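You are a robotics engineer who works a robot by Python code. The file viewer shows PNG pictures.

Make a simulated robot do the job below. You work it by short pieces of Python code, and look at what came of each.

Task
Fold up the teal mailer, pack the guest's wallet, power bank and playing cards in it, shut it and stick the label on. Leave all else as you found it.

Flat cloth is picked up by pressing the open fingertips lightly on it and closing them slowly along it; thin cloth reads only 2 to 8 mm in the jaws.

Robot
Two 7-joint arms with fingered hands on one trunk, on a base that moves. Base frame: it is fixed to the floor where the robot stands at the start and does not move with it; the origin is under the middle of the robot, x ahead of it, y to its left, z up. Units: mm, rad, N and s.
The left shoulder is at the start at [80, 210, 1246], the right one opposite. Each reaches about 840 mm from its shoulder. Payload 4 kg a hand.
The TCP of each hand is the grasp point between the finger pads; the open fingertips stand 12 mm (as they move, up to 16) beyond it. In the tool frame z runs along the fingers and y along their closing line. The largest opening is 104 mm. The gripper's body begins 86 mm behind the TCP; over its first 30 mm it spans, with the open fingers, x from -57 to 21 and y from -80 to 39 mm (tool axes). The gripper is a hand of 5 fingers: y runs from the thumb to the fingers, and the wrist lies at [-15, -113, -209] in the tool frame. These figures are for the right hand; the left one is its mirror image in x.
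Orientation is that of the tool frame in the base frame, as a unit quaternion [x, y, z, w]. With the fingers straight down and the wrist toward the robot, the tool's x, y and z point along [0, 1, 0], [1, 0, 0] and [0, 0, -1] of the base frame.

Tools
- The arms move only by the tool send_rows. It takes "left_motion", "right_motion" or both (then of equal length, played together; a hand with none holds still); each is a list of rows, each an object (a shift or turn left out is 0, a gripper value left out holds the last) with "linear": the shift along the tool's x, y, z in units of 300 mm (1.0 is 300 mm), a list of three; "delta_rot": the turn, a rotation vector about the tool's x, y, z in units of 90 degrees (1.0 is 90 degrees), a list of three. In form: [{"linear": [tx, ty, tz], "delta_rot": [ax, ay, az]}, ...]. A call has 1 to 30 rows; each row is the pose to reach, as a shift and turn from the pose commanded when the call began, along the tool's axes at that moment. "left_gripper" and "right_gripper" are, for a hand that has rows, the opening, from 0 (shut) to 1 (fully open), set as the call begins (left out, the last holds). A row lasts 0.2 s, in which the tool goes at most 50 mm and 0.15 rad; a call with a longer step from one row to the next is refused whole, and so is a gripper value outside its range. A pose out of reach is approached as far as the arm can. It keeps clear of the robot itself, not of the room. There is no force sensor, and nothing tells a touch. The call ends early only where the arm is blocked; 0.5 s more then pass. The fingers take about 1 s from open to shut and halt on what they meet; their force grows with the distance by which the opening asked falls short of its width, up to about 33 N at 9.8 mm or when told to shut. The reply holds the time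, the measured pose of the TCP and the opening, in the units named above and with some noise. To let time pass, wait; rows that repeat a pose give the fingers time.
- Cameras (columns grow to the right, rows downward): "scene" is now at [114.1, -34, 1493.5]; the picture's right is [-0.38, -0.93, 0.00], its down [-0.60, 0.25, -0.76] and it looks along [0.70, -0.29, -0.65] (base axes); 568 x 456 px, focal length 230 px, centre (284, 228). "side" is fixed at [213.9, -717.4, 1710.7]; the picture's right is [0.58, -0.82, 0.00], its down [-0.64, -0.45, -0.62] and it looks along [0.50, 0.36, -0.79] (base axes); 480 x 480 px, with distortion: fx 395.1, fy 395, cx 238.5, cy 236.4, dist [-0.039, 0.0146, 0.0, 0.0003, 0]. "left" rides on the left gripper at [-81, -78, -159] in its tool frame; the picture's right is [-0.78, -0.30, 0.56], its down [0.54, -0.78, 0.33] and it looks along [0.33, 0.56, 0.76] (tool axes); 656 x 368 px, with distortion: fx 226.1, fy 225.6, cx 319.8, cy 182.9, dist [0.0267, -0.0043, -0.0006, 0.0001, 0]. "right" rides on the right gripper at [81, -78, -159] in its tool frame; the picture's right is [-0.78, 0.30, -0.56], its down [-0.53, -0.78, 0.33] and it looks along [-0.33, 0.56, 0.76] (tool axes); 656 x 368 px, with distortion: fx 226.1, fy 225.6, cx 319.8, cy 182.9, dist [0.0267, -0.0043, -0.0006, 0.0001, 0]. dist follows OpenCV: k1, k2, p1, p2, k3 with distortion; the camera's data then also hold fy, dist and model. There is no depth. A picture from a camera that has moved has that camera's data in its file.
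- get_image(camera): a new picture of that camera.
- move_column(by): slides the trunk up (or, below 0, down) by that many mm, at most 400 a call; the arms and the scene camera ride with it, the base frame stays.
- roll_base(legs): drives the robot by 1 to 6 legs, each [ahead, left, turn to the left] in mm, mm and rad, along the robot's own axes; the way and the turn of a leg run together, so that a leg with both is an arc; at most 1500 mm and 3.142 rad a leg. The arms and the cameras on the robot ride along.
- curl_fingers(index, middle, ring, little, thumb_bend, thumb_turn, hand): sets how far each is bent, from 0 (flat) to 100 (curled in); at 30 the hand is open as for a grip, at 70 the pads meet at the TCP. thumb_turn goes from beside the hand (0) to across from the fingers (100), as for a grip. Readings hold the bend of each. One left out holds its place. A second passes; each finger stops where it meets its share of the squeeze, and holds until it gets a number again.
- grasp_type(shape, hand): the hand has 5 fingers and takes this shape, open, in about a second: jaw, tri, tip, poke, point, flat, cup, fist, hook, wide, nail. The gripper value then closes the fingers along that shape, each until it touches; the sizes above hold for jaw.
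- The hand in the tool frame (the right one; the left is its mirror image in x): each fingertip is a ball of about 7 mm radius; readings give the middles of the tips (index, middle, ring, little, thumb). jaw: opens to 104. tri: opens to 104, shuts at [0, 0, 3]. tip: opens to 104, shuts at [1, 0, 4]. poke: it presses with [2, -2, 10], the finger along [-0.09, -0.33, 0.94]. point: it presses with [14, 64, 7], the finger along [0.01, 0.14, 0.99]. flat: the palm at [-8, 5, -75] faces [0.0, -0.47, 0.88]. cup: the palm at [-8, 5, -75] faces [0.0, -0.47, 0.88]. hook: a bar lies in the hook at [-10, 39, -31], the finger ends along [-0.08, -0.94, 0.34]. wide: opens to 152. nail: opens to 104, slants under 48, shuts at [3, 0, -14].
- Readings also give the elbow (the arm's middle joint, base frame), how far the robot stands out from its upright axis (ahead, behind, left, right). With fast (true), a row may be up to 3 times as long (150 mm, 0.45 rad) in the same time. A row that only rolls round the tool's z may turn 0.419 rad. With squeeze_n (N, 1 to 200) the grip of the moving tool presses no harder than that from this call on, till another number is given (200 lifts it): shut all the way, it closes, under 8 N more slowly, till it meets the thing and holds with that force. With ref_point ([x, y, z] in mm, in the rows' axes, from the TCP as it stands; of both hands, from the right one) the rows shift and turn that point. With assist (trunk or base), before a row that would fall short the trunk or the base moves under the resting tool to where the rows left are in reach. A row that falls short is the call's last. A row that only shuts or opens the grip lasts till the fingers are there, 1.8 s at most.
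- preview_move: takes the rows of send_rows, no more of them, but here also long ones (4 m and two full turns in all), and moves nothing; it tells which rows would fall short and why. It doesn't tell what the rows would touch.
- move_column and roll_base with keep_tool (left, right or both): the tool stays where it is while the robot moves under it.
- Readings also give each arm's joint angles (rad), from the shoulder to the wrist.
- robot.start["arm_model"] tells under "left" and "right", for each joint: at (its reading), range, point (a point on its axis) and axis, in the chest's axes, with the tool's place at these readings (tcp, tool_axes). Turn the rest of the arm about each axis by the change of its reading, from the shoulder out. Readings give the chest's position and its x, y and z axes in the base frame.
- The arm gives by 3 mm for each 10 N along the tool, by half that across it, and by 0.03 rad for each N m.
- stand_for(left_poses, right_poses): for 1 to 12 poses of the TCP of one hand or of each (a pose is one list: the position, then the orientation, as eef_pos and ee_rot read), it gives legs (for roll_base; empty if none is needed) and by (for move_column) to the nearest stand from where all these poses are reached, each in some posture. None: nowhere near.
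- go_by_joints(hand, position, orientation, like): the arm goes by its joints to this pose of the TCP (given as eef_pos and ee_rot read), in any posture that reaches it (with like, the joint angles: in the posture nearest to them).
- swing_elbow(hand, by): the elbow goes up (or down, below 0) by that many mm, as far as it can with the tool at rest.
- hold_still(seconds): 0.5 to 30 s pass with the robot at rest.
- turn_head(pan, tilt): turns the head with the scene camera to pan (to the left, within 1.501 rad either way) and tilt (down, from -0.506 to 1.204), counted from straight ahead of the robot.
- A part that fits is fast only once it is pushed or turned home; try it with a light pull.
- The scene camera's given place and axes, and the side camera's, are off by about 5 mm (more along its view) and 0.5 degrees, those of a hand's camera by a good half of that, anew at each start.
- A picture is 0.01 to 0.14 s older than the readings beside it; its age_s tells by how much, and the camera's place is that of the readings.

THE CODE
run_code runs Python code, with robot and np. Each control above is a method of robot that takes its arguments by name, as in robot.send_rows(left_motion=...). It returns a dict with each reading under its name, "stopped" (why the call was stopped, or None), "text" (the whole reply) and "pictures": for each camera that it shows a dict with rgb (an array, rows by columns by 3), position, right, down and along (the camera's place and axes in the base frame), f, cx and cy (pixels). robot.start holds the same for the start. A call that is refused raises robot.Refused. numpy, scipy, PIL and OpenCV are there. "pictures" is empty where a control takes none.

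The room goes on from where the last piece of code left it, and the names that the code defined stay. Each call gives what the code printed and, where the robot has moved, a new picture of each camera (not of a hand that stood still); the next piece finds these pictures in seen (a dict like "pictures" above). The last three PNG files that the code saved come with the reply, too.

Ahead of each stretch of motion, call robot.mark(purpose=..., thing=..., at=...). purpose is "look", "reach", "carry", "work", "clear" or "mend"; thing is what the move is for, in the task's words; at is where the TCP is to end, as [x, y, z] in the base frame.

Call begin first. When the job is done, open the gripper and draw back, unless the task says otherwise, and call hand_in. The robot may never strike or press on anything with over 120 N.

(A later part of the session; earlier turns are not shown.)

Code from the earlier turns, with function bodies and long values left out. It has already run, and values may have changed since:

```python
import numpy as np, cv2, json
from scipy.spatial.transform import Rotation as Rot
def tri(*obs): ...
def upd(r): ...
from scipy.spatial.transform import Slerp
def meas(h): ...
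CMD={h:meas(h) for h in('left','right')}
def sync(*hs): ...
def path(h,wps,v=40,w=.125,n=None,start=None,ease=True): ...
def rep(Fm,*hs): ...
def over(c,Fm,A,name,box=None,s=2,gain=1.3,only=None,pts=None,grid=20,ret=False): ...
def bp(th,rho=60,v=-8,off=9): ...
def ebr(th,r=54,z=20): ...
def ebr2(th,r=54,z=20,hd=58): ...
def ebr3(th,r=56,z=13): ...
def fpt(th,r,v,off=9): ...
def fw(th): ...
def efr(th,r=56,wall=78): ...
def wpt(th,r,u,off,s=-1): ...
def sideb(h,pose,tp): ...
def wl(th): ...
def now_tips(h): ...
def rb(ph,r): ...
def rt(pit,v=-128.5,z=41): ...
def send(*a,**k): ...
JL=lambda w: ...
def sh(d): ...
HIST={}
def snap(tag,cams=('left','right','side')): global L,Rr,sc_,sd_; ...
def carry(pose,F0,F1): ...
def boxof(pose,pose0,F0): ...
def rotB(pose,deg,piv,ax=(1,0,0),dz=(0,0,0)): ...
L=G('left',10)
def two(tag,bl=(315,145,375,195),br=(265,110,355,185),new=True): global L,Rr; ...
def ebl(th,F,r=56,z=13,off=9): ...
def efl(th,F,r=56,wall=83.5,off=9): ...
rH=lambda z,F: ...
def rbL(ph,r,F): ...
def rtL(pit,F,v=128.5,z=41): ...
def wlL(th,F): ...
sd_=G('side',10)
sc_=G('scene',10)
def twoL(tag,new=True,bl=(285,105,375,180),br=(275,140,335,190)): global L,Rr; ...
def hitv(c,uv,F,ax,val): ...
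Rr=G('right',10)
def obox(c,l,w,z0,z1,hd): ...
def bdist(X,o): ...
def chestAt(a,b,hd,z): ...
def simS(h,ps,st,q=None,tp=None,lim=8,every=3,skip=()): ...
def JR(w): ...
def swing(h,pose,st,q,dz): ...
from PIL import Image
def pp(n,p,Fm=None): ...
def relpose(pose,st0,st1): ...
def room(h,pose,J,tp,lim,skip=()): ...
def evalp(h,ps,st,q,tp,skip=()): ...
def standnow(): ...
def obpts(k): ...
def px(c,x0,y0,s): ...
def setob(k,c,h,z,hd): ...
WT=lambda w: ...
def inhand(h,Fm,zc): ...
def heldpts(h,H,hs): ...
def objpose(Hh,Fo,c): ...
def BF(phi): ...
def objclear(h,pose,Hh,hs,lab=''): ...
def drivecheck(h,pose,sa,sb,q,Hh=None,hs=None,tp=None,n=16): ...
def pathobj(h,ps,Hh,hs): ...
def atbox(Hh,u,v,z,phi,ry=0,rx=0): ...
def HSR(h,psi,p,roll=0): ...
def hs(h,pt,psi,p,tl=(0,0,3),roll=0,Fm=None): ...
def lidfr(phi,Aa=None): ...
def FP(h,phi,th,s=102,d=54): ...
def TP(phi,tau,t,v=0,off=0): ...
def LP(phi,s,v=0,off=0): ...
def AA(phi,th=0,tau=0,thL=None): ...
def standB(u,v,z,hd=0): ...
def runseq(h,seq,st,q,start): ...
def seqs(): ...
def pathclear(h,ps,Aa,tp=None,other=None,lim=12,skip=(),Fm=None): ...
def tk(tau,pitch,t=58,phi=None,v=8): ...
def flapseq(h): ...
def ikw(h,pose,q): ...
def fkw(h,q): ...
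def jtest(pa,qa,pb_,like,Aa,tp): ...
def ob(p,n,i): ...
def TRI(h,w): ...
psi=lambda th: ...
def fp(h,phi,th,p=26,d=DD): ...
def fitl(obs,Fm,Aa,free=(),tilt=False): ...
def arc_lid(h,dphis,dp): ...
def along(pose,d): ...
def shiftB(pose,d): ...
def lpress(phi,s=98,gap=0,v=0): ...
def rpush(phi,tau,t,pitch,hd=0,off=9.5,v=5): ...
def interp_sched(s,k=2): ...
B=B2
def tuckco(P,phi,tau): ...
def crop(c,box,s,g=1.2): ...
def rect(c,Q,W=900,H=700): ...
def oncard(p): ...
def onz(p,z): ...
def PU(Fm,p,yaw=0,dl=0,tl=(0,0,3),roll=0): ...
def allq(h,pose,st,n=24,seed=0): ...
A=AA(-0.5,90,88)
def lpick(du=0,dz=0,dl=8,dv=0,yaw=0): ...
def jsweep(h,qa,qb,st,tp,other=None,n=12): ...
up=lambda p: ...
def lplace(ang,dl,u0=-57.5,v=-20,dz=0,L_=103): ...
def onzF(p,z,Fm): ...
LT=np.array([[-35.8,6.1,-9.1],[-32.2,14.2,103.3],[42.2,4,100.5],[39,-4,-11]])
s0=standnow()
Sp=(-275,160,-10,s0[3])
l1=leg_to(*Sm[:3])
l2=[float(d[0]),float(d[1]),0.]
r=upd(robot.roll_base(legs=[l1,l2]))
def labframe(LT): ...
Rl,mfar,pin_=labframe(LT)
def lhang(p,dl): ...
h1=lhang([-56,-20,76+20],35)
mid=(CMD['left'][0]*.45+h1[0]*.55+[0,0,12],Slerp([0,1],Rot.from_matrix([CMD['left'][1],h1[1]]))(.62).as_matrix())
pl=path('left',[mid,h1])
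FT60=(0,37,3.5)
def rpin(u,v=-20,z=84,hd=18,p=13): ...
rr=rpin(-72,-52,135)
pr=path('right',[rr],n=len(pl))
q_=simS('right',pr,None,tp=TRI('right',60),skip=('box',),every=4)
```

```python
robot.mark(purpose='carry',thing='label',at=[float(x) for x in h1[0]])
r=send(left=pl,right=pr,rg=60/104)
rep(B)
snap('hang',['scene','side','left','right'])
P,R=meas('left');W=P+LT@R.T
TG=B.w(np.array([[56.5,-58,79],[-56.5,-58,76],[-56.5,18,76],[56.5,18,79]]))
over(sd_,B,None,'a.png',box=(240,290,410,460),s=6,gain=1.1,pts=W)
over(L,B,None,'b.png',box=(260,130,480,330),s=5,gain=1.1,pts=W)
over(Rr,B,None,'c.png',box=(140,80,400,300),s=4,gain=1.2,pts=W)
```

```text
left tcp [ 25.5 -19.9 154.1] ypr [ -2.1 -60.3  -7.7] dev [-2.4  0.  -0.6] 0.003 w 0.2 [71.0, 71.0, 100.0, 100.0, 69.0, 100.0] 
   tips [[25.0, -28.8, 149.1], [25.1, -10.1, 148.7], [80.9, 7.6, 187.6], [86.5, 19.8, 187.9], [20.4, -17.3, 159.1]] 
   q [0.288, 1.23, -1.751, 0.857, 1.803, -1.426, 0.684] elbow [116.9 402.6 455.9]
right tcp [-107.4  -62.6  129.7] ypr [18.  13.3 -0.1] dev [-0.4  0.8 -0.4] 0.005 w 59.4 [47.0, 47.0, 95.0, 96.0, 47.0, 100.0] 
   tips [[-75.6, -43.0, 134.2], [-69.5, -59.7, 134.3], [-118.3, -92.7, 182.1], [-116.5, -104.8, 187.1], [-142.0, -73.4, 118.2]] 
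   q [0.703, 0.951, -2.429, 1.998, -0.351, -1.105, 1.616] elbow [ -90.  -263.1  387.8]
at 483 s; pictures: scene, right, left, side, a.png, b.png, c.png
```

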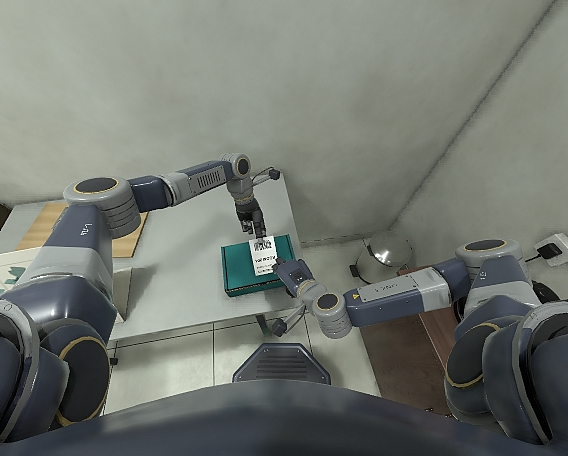

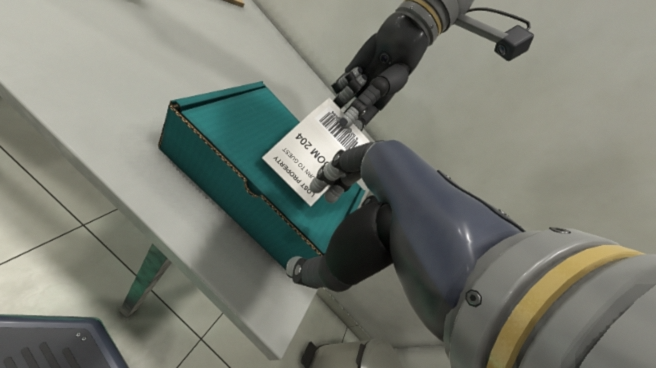

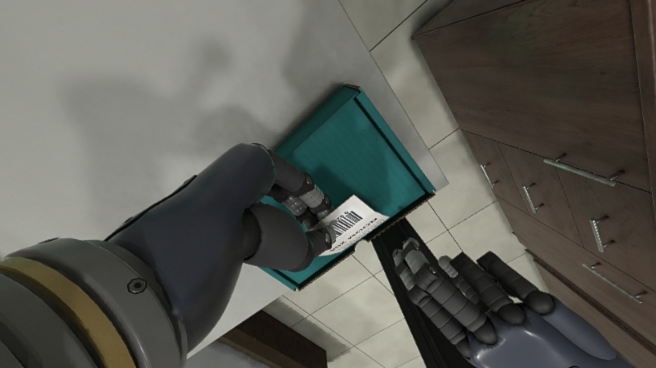

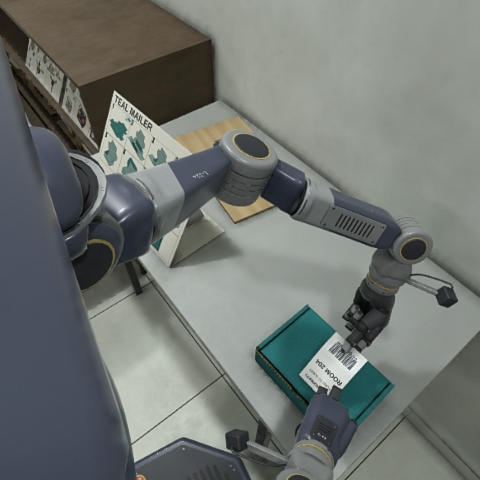

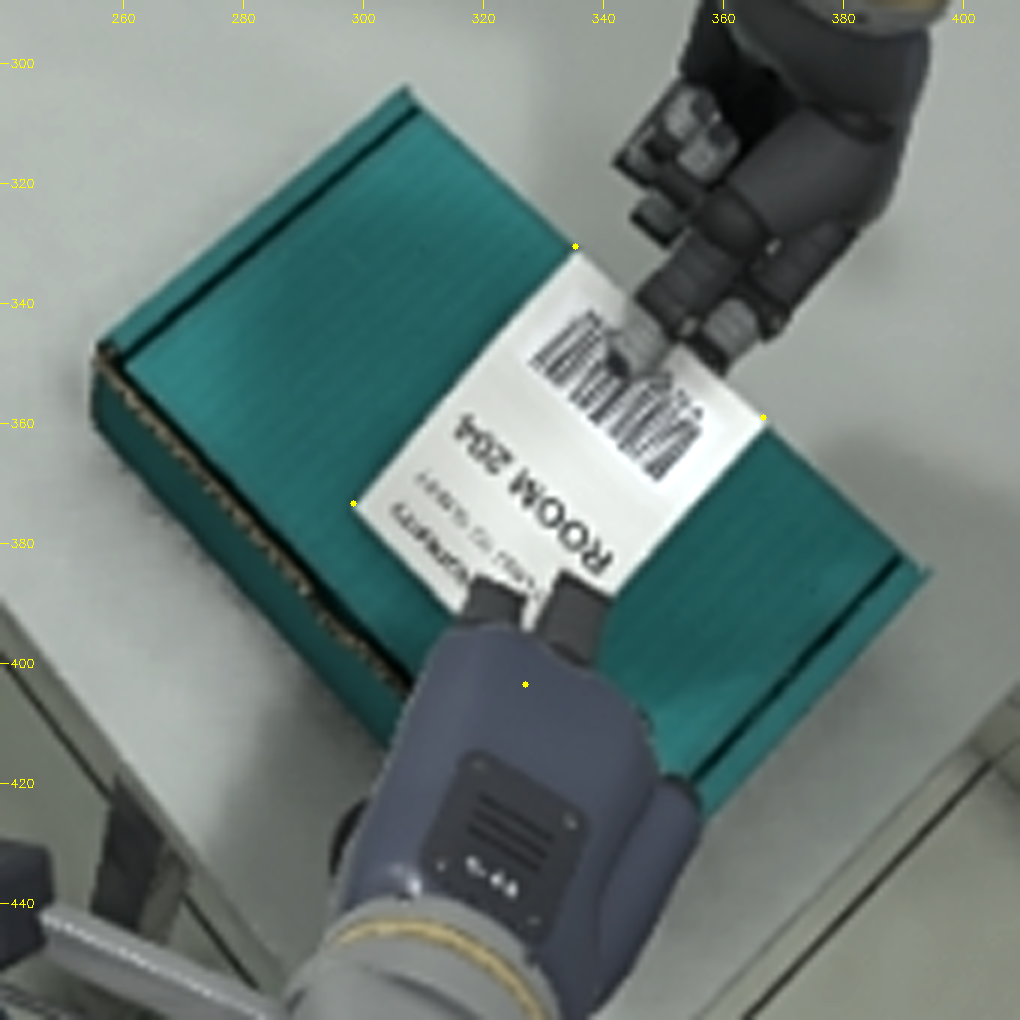

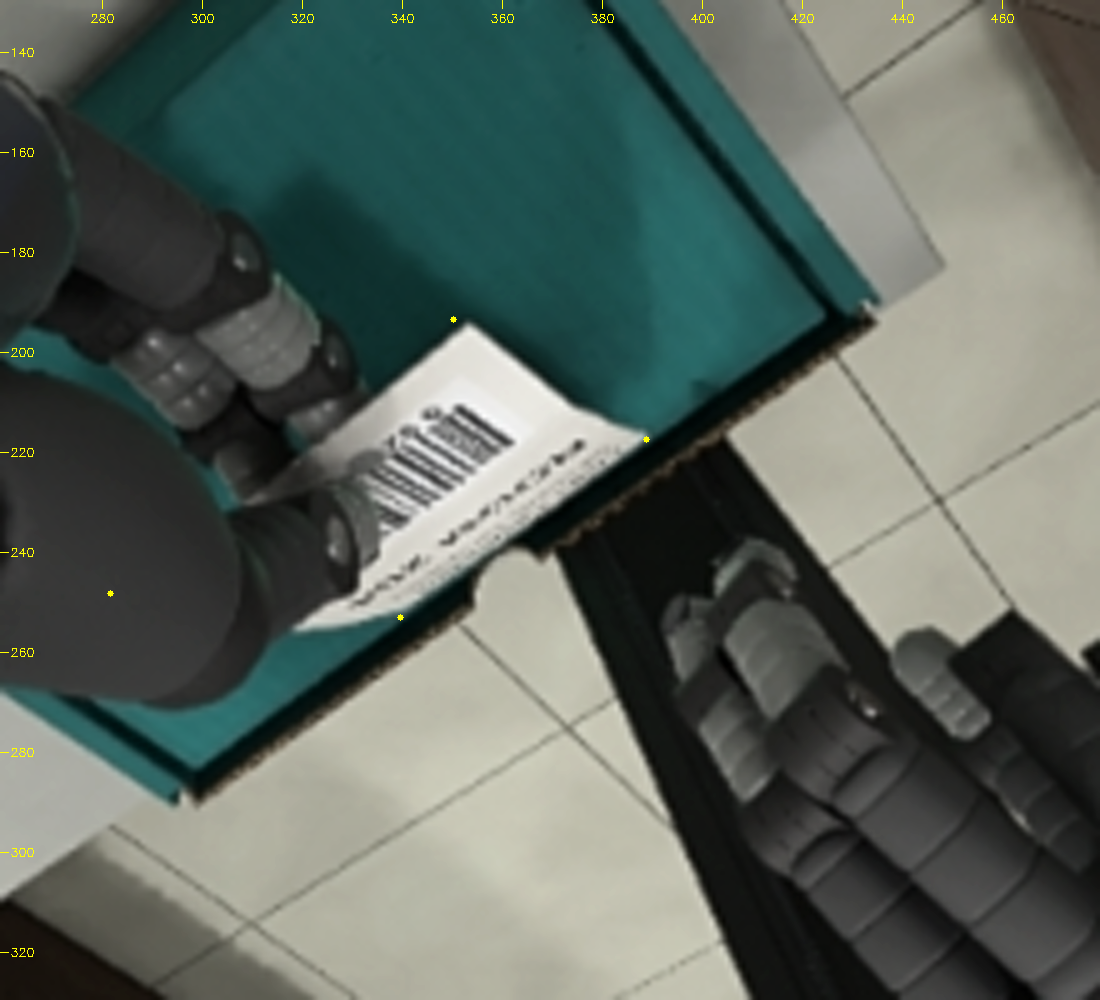

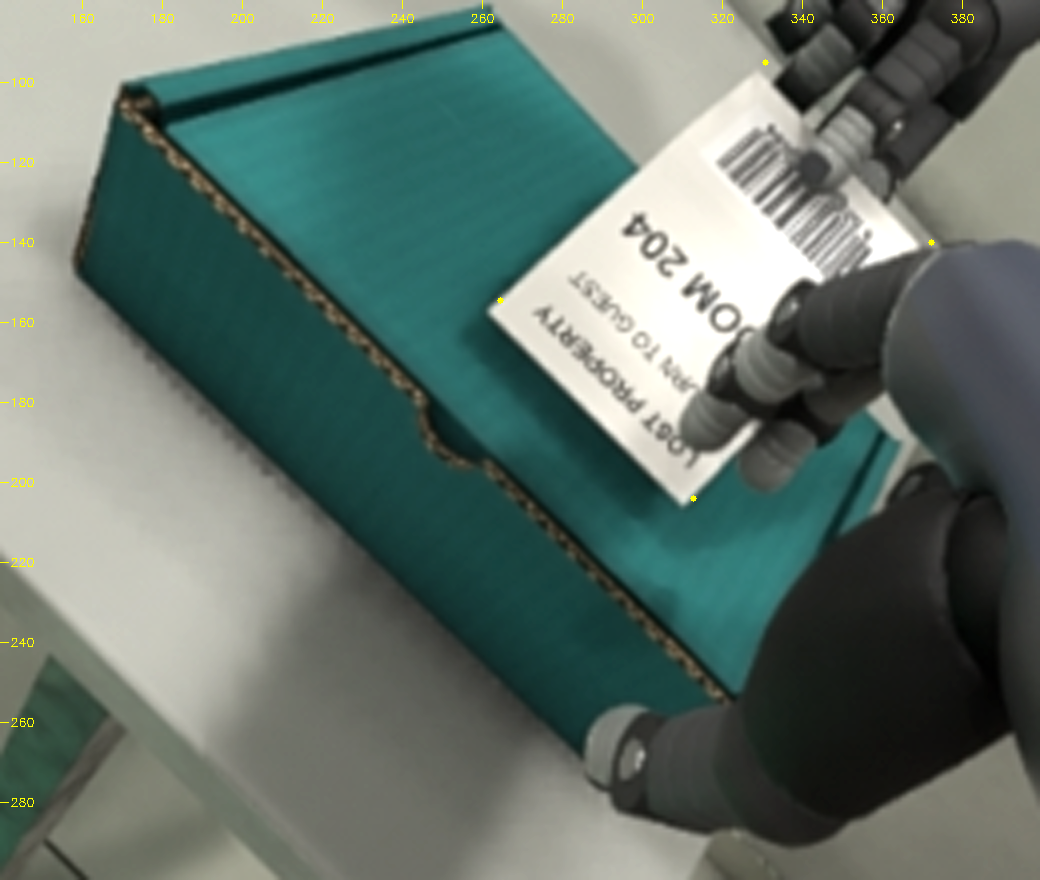

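```python
s_=px(sd_,240,290,6);l_=px(L,260,130,5);r_=px(Rr,140,80,4);c_=px(sc_,0,0,1)
for nm,o in(('label far L',(s_(352,508),r_(487,312))),('label far R',(l_(648,434),r_(683,508))),('label near L',(s_(578,250),r_(758,72))),('label near R',(s_(766,420),l_(470,323))),
  ('lid FL',(s_(124,367),r_(165,128),l_(194,772))),('lid FR',(px(HIST['backAtBox']['side'],230,270,5)(551,833),l_(826,316),px(HIST['backAtBox']['right'],0,0,2)(400,553))),('lid BL',(s_(422,110),r_(503,28)))):
    X,e=tri(*o);print(nm,B.l(X).round(1),e)
```

```text
label far L [-57.3  18.6  88. ] [0.3, 0.3]
label far R [-60.4 -57.8  91.9] [0.4, 0.4]
label near L [ 36.4  19.4 153. ] [0.4, 0.4]
label near R [ 34.  -57.4 160.1] [0.3, 0.3]
lid FL [-77.7 107.   73.4] [0.5, 1.1, 1.1]
lid FR [ -76.4 -108.2   76.3] [2.3, 0.5, 1.9]
lid BL [ 74.9 109.1  73.1] [1.0, 1.0]
at 483 s; pictures: none, as the robot has not moved
```

```python
P,R=meas('left');pm=B.l(P+R@pin_);pc=B.l(CMD['left'][0]+CMD['left'][1]@pin_);dv=pc-pm;print(pm,pc)
ax=B.R@np.array([-np.cos(np.radians(37)),0,-np.sin(np.radians(37))])
R1=Rot.from_rotvec(ax*np.radians(-3.2)).as_matrix()@CMD['left'][1]
t=B.l(P+(LT-pin_)@R1.T+R@pin_);print(t.round(1))
def llay(u,z,ddl,v=pm[1]):
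    Rr_=Rot.from_rotvec(B.R@np.array([0,-1.,0])*np.radians(ddl)).as_matrix()@R1;return (B.w(np.array([u,v,z])+dv)-Rr_@pin_,Rr_)
print((B.R.T@llay(38,102,10)[1])[:,2],(B.R.T@R1)[:,2])
pl=path('left',[llay(24.2,139.5,0)],n=2,ease=False);pl+=path('left',[llay(31.7,127.5,2),llay(36.6,114,6),llay(38,103,10)],start=pl[-1],n=6)
pr=path('right',[rpin(-56,-30,122),rpin(-45,-20,106)],n=len(pl))
print(pathclear('left',pl,A,TRI('left',0),lim=20),pathclear('right',pr,A,TRI('right',60),other=(pl,TRI('left',0)),lim=20))
simS('left',pl,None,tp=TRI('left',0),skip=('box',),every=7)
```

```text
[ 23.  -18.  152.4] [ 25.4 -18.  153. ]
[[ 36.4 -55.6 156.6]
 [-57.1 -57.7  93.6]
 [-59.6  17.4  97. ]
 [ 33.2  19.8 159.3]]
[-0.8 -0.  -0.6] [-0.9 -0.  -0.5]
{'midP:B': (10, 7), 'midD:B': (8, 7), 'midP:lid': (10, 7), 'idxP:B': (12, 7), 'idxD:B': (11, 7), 'idxP:lid': (12, 7), 'idxD:lid': (12, 7), 'midD:lid': (9, 7)} {'midD:lid': (20, 7)}
0 e0 [0.27, 1.23, -1.75, 0.82, 1.8, -1.43, 0.69] el [119. 397. 452.] wr [303. 183. 348.] {}
7 e0 [0.28, 1.2, -1.83, 0.88, 1.67, -1.23, 0.78] el [116. 401. 446.] wr [280. 180. 325.] {}
at 483 s; pictures: none, as the robot has not moved
```

```python
robot.mark(purpose='carry',thing='label',at=[float(x) for x in pl[-1][0]])
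r=send(left=pl,right=pr)
rep(B)
snap('laid',['scene','side','left','right'])
TG=B.w(np.array([[55.5,-58,78],[-57.5,-58,75.5],[-57.5,18,75.5],[55.5,18,78]]))
over(sd_,B,None,'a.png',box=(240,290,410,460),s=6,gain=1.1,pts=TG)
over(L,B,None,'b.png',box=(260,130,480,330),s=5,gain=1.1,pts=TG)
over(Rr,B,None,'c.png',box=(160,80,420,300),s=4,gain=1.2,pts=TG)
```

```text
left tcp [ 41.1 -18.2 105. ] ypr [ -1.  -50.   -5.2] dev [-1.6  1.7 -0.7] 0.002 w 0.2 [71.0, 71.0, 100.0, 100.0, 69.0, 100.0] 
   tips [[41.9, -27.0, 99.7], [41.2, -8.2, 100.0], [88.5, 9.8, 148.8], [93.4, 22.1, 150.6], [35.1, -16.0, 109.1]] 
   q [0.3, 1.211, -1.847, 0.918, 1.681, -1.222, 0.796] elbow [118.5 405.5 452.6]
right tcp [-78.6 -31.3 101.5] ypr [17.9 13.2 -0.2] dev [1.5 0.1 0.4] 0.004 w 59.4 [47.0, 47.0, 95.0, 96.0, 47.0, 100.0] 
   tips [[-46.7, -11.7, 105.9], [-40.7, -28.5, 106.0], [-89.4, -61.4, 154.0], [-87.6, -73.5, 159.0], [-113.2, -42.1, 90.1]] 
   q [0.564, 0.86, -2.3, 1.82, -0.311, -1.059, 1.592] elbow [ -75.3 -230.5  362.1]
at 486 s; pictures: scene, right, left, side, a.png, b.png, c.png
```

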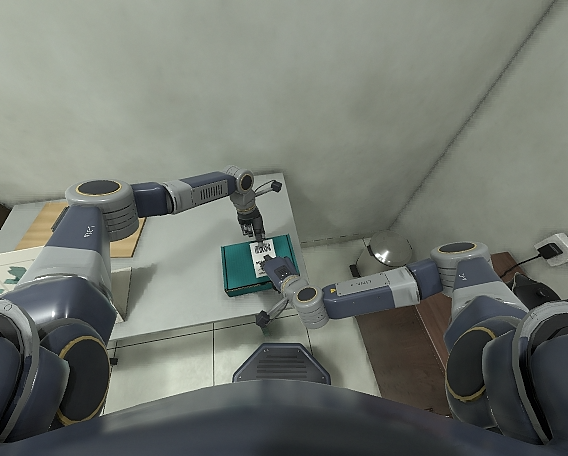

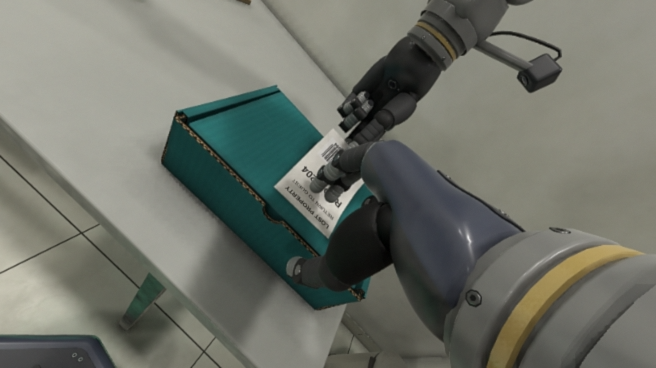

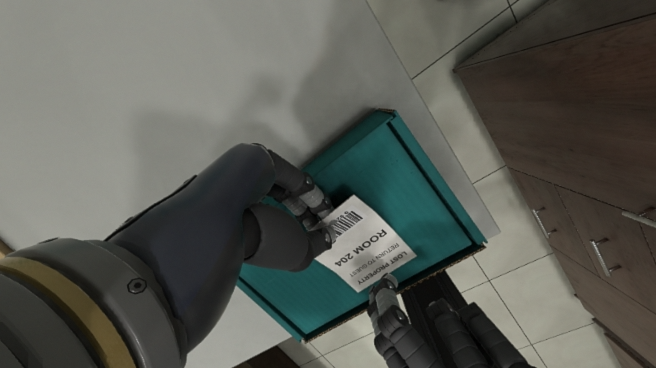

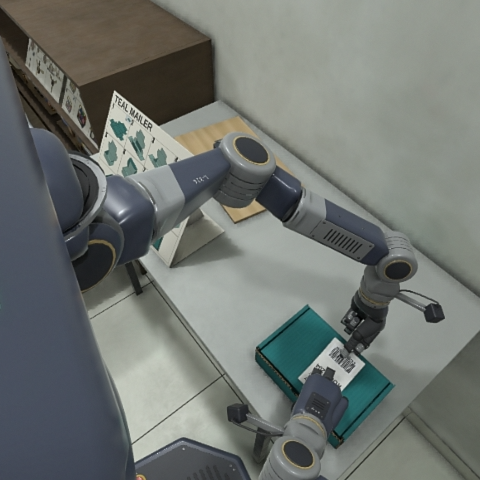

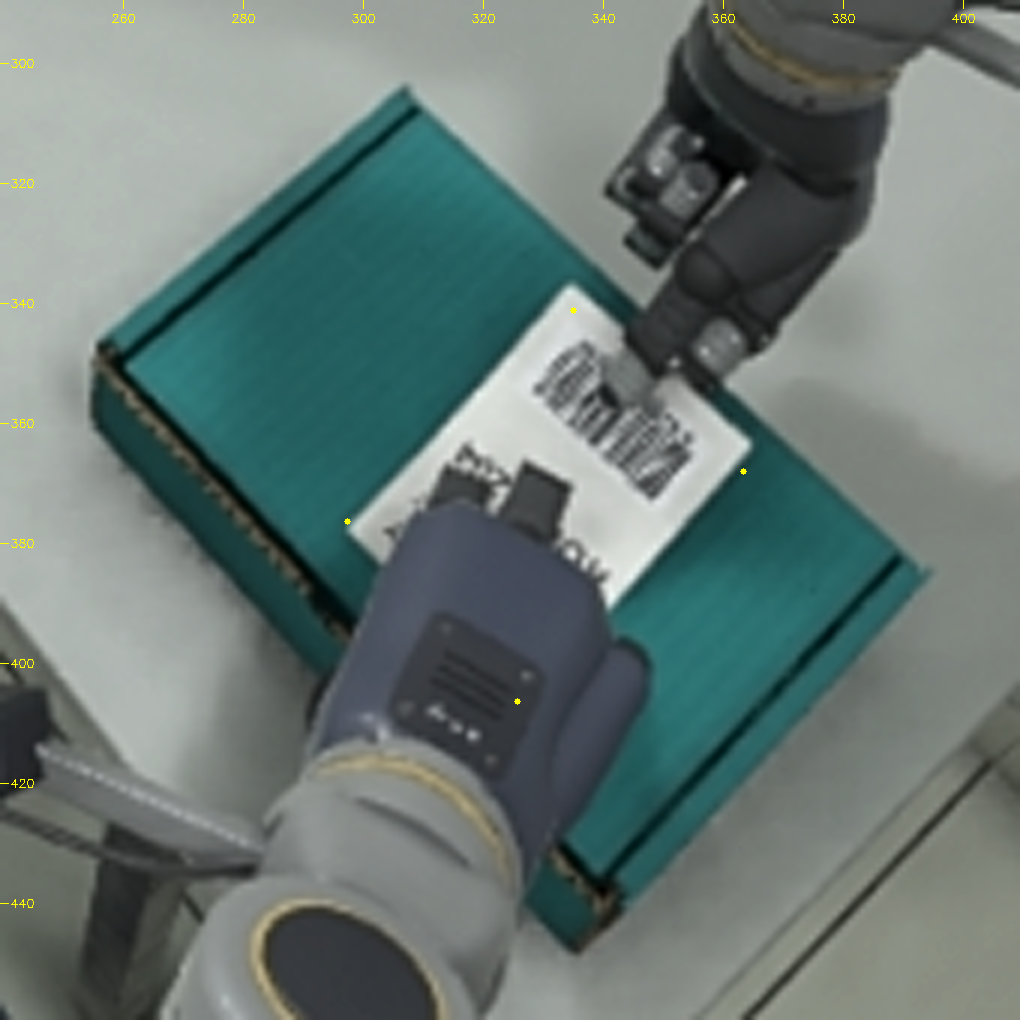

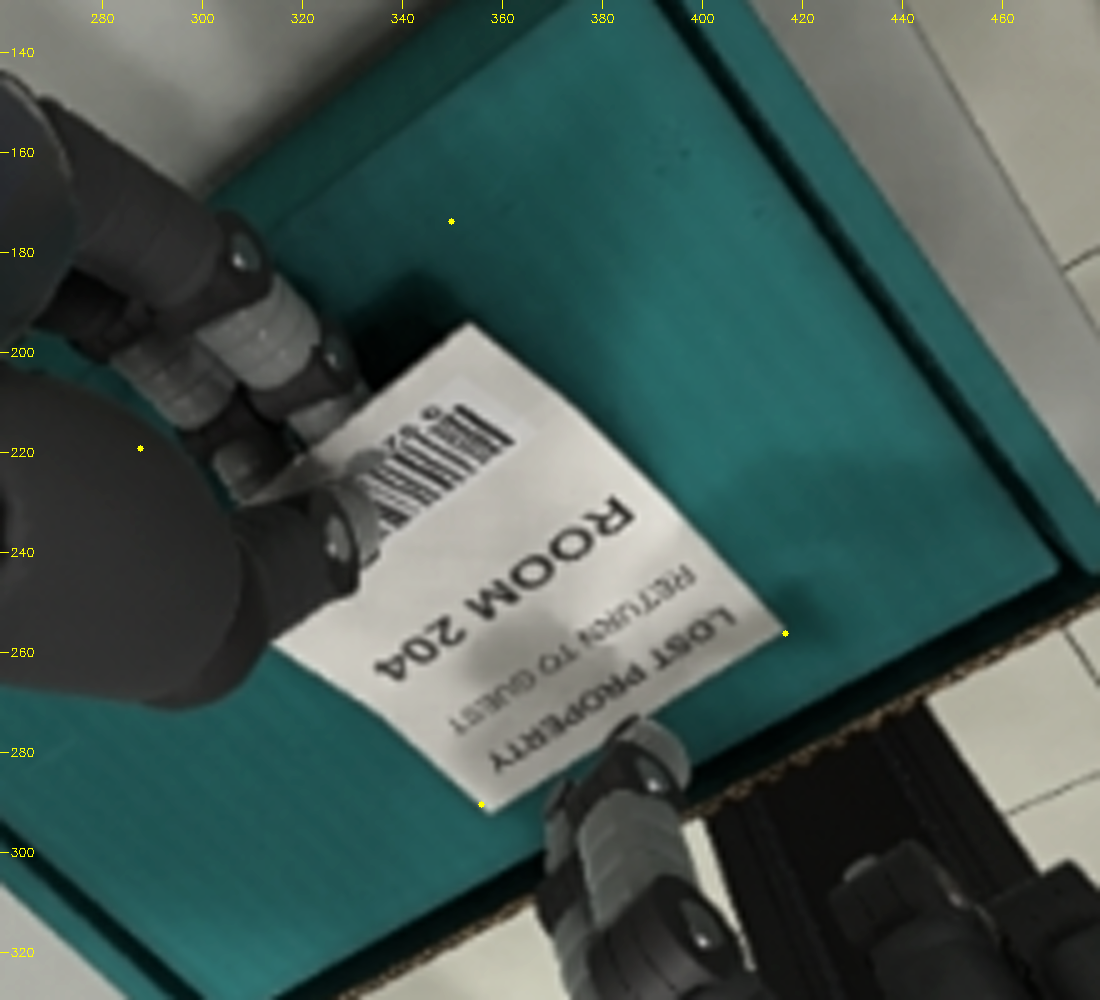

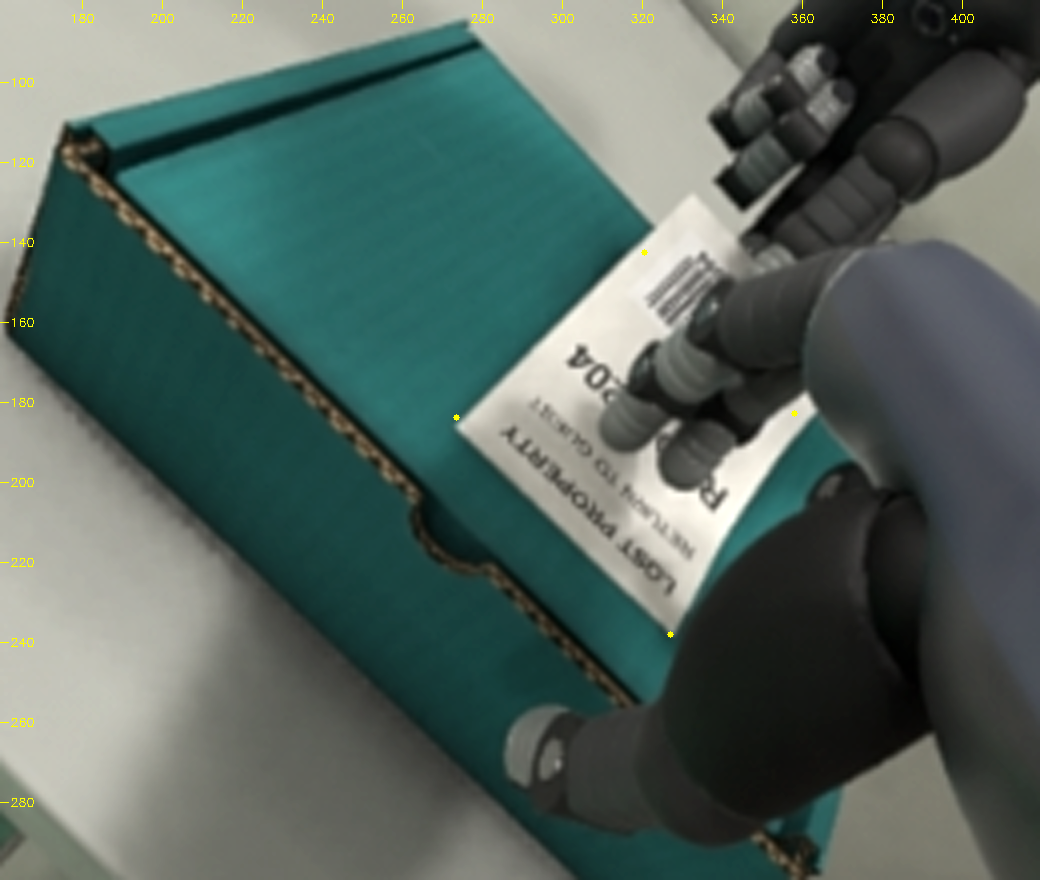

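```python
pp_=rpin(-45.5,-20,80.5)
pr=[rpin(-45.5,-20,z) for z in(97,89,84.5,82,80.5)]
robot.mark(purpose='work',thing='press the label onto the lid',at=[float(x) for x in pp_[0]])
r=send(right=pr)
rep(B,'right')
snap('pinned',['side','left','right'])
over(L,B,None,'b.png',box=(260,130,480,330),s=5,gain=1.1,pts=TG)
over(Rr,B,None,'c.png',box=(160,80,420,300),s=4,gain=1.2,pts=TG)
c0=CMD['left'];sh=lambda d:(c0[0]+B.R@np.array(d,float),c0[1])
pl=[sh([0,0,2]),sh([3,0,5])]+path('left',[sh([22,0,17]),sh([45,25,60]),sh([50,110,130])],start=sh([3,0,5]),v=28)
print(pathclear('left',pl,A,TRI('left',18),other=(pp_,TRI('right',60)),lim=12))
simS('left',pl,None,tp=TRI('left',18),skip=('box',),every=3)
```

```text
right tcp [-79.3 -30.9  79.5] ypr [18.  13.8 -0.2] dev [1.2 0.5 3.9] 0.015 w 61.0 [47.0, 47.0, 95.0, 96.0, 46.0, 99.0] 
   tips [[-47.5, -11.3, 84.4], [-41.2, -28.4, 85.0], [-90.7, -61.1, 131.7], [-88.9, -73.2, 136.7], [-113.8, -41.7, 67.7]] 
   q [0.572, 0.815, -2.332, 1.744, -0.384, -1.018, 1.635] elbow [ -83.  -225.2  354.5]
{'idxD:B': (8, 0), 'midP:B': (10, 0), 'midD:B': (5, 0), 'idxD:lid': (8, 0), 'midP:lid': (10, 0), 'midD:lid': (6, 0)}
0 e0 [0.28, 1.21, -1.84, 0.89, 1.69, -1.23, 0.78] el [116. 401. 448.] wr [280. 180. 327.] {}
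3 e0 [0.26, 1.27, -1.79, 0.79, 1.73, -1.31, 0.7] el [122. 395. 463.] wr [312. 187. 356.] {}
6 e0 [0.4, 1.38, -1.77, 0.89, 1.77, -1.42, 0.66] el [121. 436. 496.] wr [330. 235. 415.] {}
9 e0 [0.58, 1.46, -1.76, 1.04, 1.78, -1.48, 0.63] el [105. 486. 519.] wr [325. 292. 455.] {}
at 487 s; pictures: scene, right, side, b.png, c.png
```

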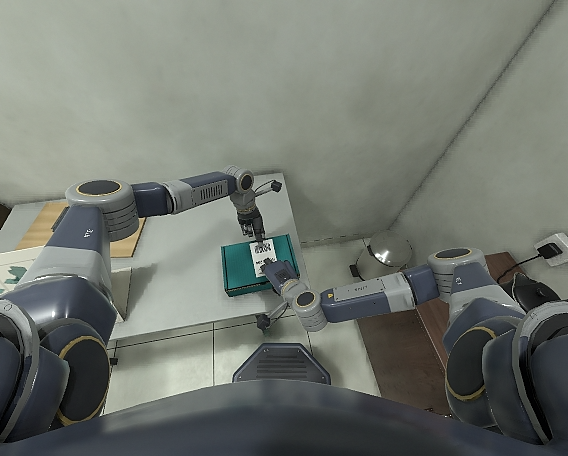

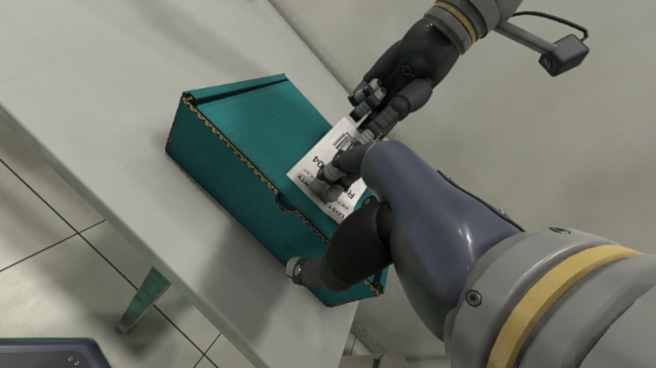

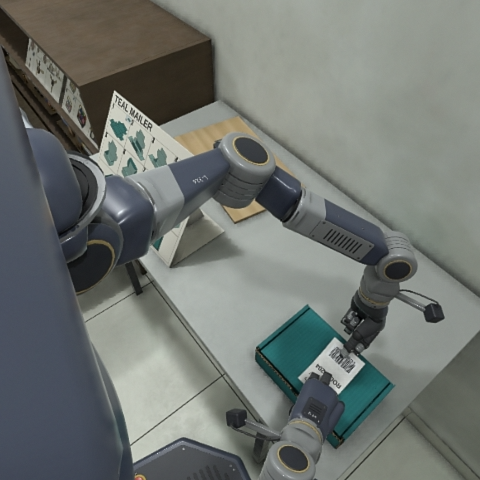

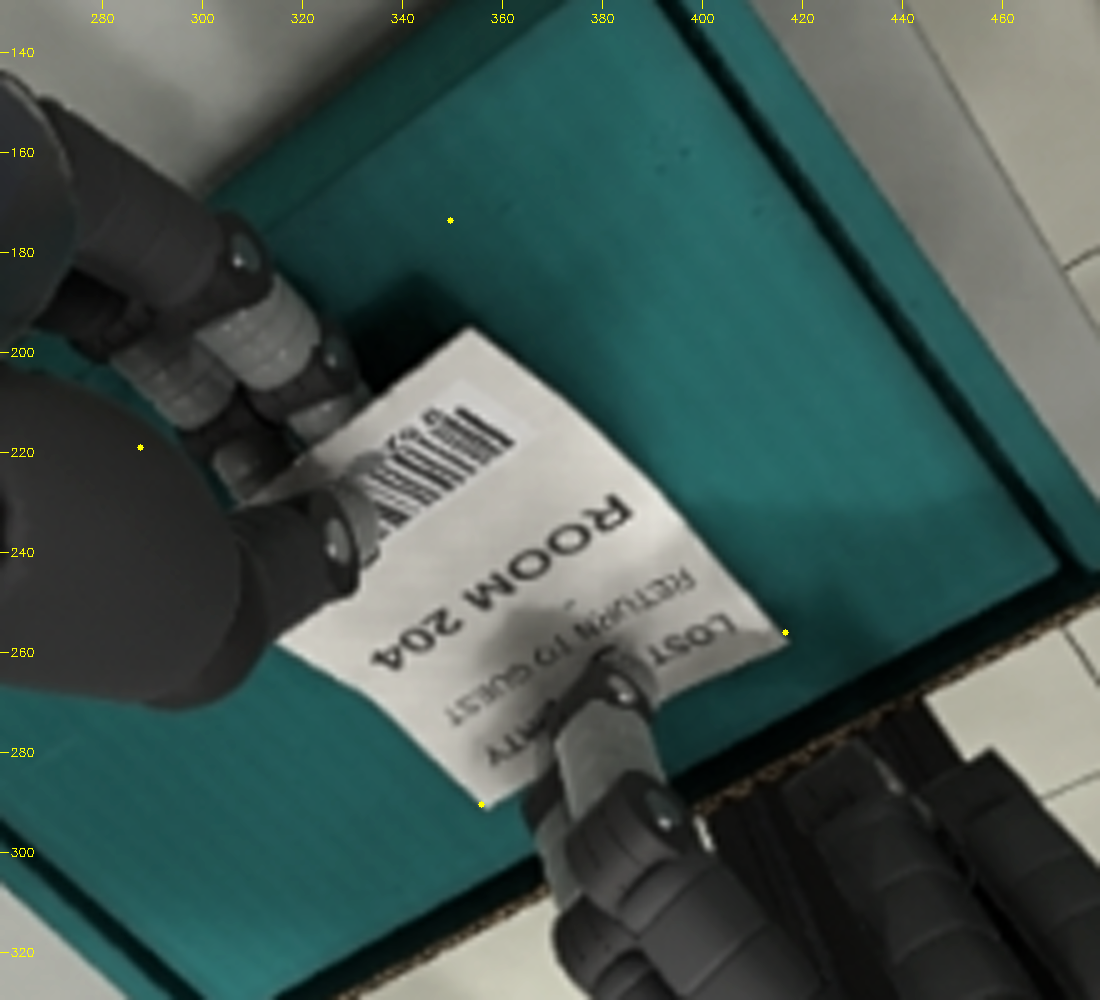

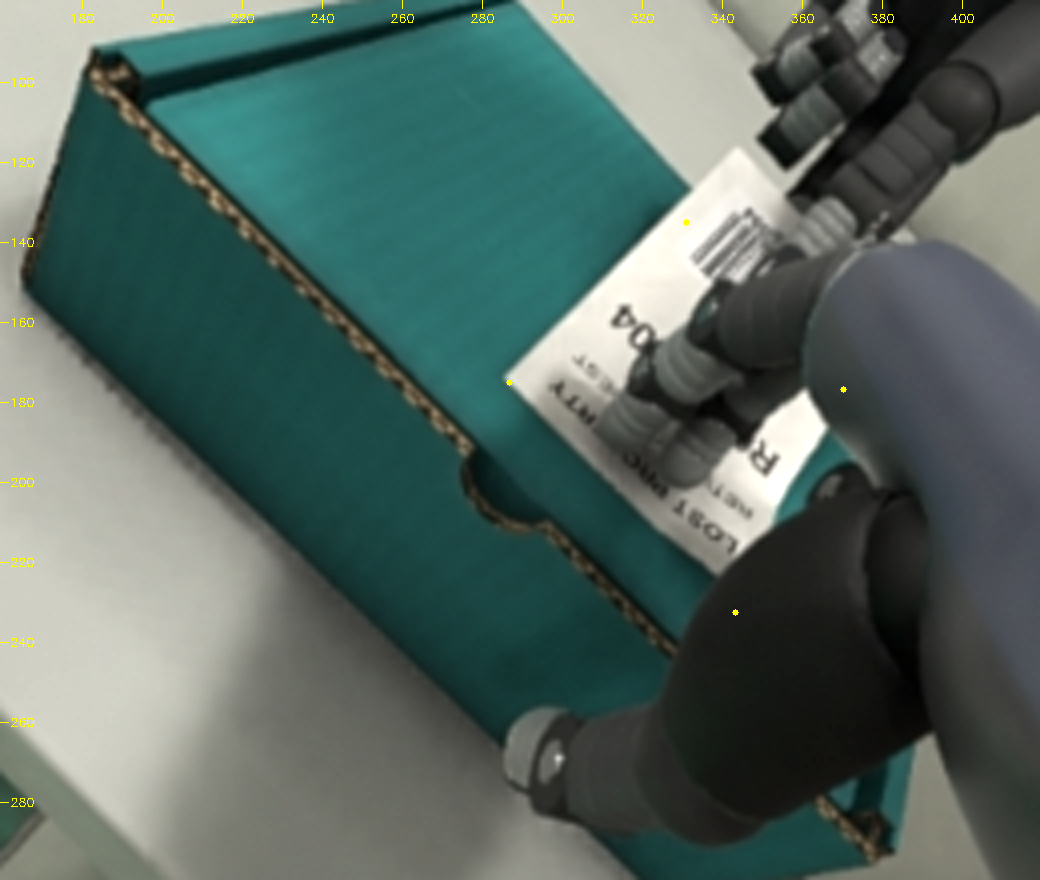

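```python
pl=[sh([0,0,2]),sh([3,0,5])]+path('left',[sh([22,0,17]),sh([42,25,60]),sh([45,120,125])],start=sh([3,0,5]),v=30)
robot.mark(purpose='clear',thing='label',at=[float(x) for x in pl[-1][0]])
r=send(left=pl,lg=18/104)
rep(B)
snap('released',['scene','side','left','right'])
over(sd_,B,None,'a.png',box=(240,290,410,460),s=6,gain=1.1,pts=TG)
over(L,B,None,'b.png',box=(300,80,560,300),s=4,gain=1.1,pts=TG)
over(Rr,B,None,'c.png',box=(250,90,420,260),s=6,gain=1.0,pts=TG)
```

```text
left tcp [ 86.4 102.4 230.2] ypr [ -0.9 -50.   -5.3] dev [-1.3  2.3 -0.5] 0.004 w 16.6 [63.0, 63.0, 95.0, 96.0, 64.0, 100.0] 
   tips [[93.3, 91.5, 216.3], [93.9, 107.8, 215.1], [124.3, 131.0, 268.2], [128.6, 141.9, 273.0], [73.0, 104.0, 241.5]] 
   q [0.632, 1.449, -1.759, 1.103, 1.759, -1.47, 0.646] elbow [ 96.  499.6 516.6]
right tcp [-77.5 -30.7  78.2] ypr [18.  14.  -0.2] dev [3.1 0.6 2.6] 0.018 w 61.8 [47.0, 47.0, 95.0, 96.0, 46.0, 99.0] 
   tips [[-45.7, -11.1, 83.2], [-39.8, -27.9, 83.6], [-89.0, -61.0, 130.4], [-87.2, -73.1, 135.4], [-111.9, -41.6, 66.3]] 
   q [0.569, 0.813, -2.33, 1.737, -0.387, -1.014, 1.637] elbow [ -86.6 -225.7  353. ]
at 491 s; pictures: scene, left, side, a.png, b.png, c.png
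```

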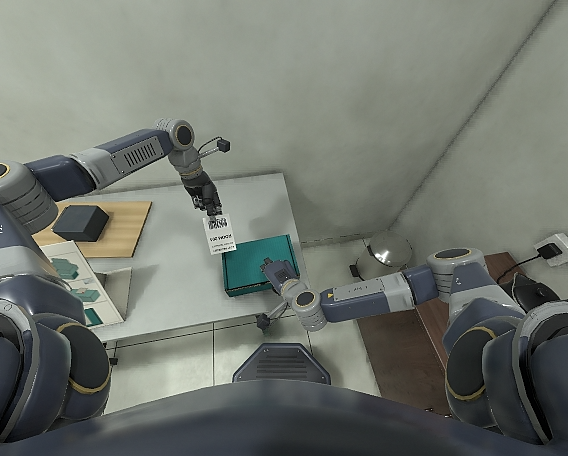

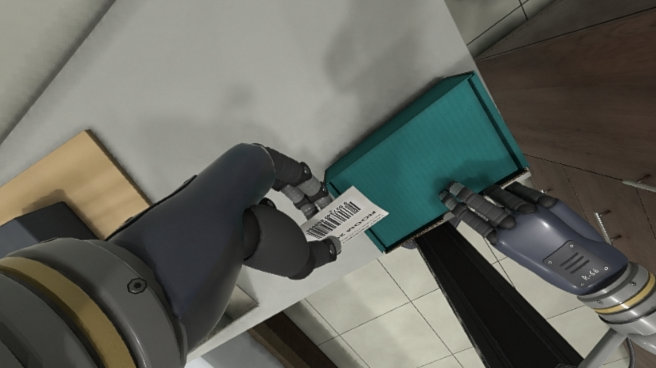

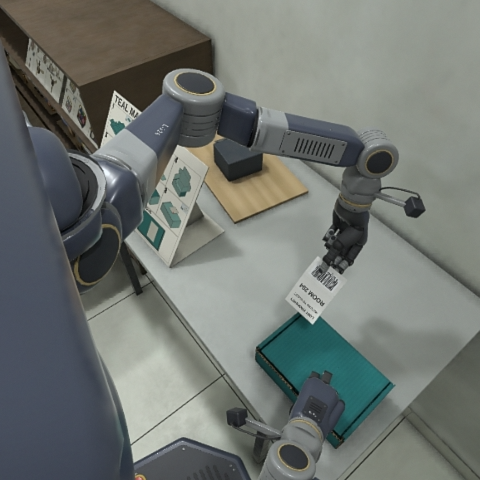

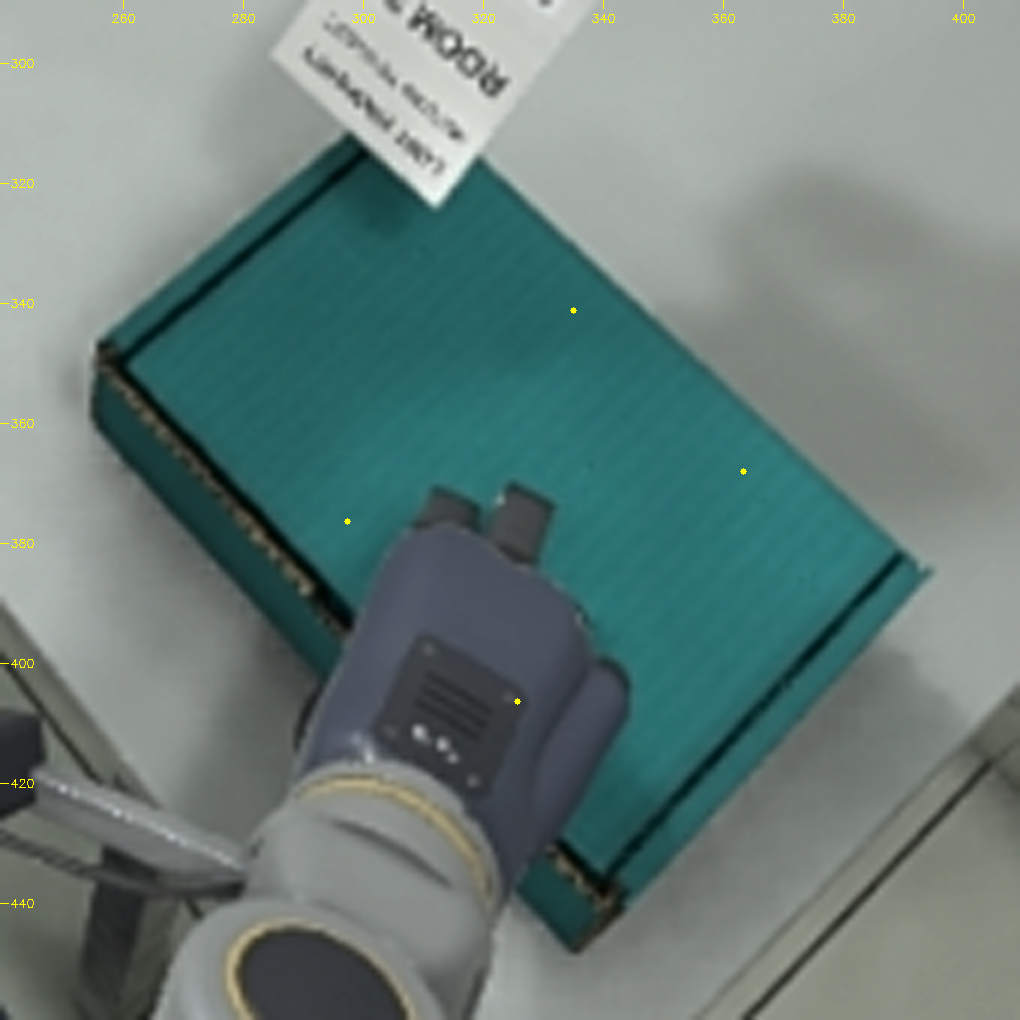

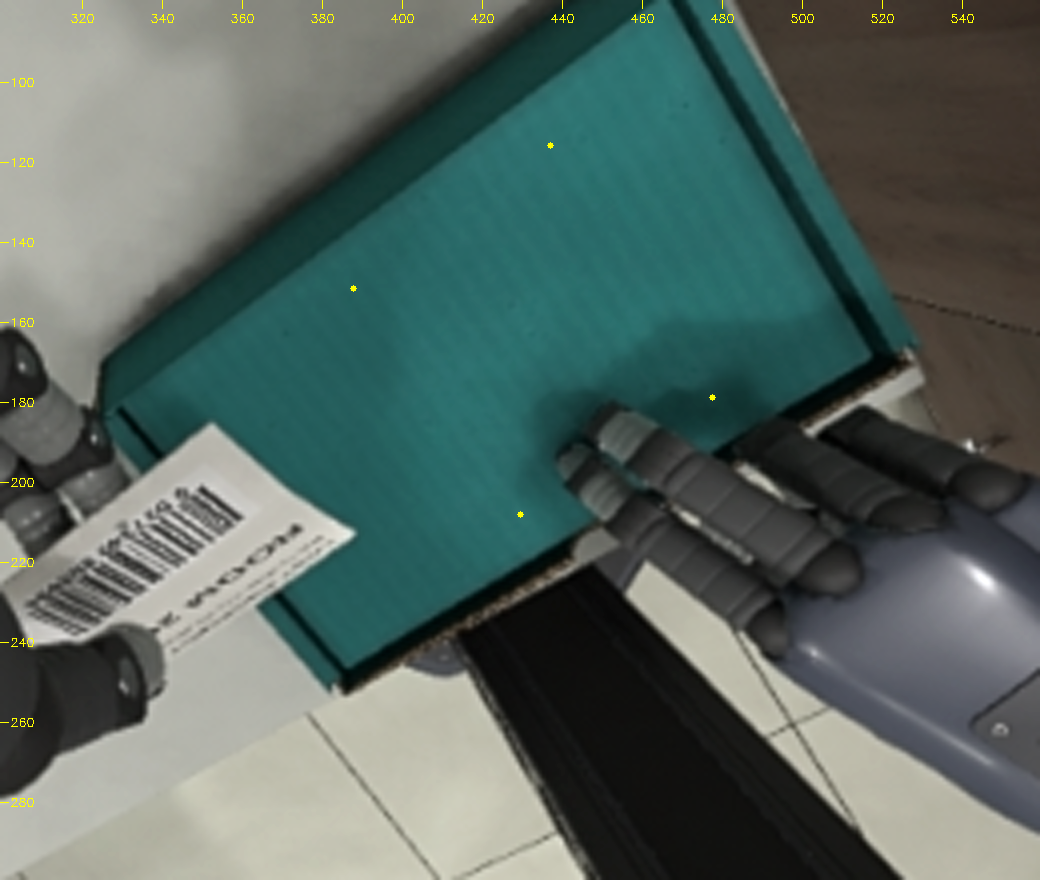

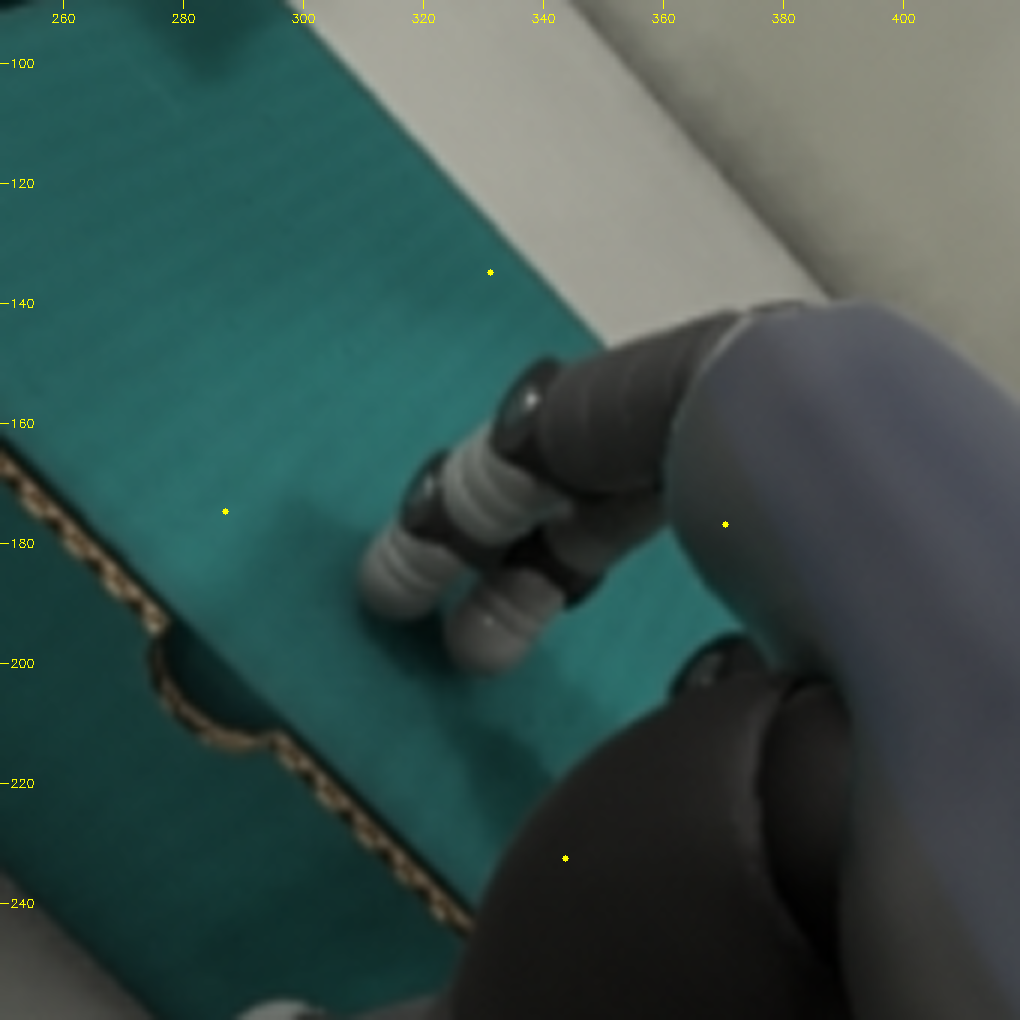

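```python
Image.fromarray(crop(sd_,(275,215,385,335),9,1.3)).save('a.png')
Image.fromarray(crop(L,(270,150,400,270),9,1.4)).save('b.png')
Image.fromarray(crop(sc_,(175,165,265,265),10,1.3)).save('c.png')
print(r['text'][:1500])
```

```text
t: 490.0
left_eef_pos: [661.2, -615.5, 1072.5]
left_ee_rot: [0.729, 0.537, -0.291, -0.309]
left_width: 16.6
left_shape: tri
left_bend: [63.0, 63.0, 95.0, 96.0, 64.0, 100.0]
left_fingertips: [[-9.5, 15.9, 4.1], [6.9, 15.9, 3.7], [25.5, -7.0, -54.7], [36.0, -8.8, -61.6], [0.3, -17.3, 3.0]]
left_joint angles: [0.632, 1.449, -1.759, 1.103, 1.759, -1.47, 0.646]
left_elbow: [595.7, -354.8, 1358.9]
right_eef_pos: [470.1, -705.4, 920.5]
right_ee_rot: [0.676, 0.727, 0.088, 0.084]
right_width: 61.8
right_shape: tri
right_bend: [47.0, 47.0, 95.0, 96.0, 46.0, 99.0]
right_fingertips: [[8.8, 36.4, 3.9], [-9.0, 36.9, 3.6], [-25.4, -7.1, -55.5], [-37.5, -7.9, -60.8], [0.4, -37.9, 2.8]]
right_joint angles: [0.569, 0.813, -2.33, 1.737, -0.387, -1.014, 1.637]
right_elbow: [218.9, -1000.8, 1195.3]
left joints allow a turn about the tool's z of: [1.571, -1.396]
trunk travel left (down, up): [-767.0, 73.0]
robot x, y, heading: [143.4, -576.2, -0.463]
stands out: [615.0, 270.0, 467.0, 413.0]
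chest position: [144.1, -575.5, 1392.9]
chest axes: [[0.8946, -0.4468, -0.0027], [0.4468, 0.8946, -0.0005], [0.0026, -0.0007, 1.0]]
head pan, tilt: [0.0, 1.0]
at 491 s; pictures: a.png, b.png, c.png
```

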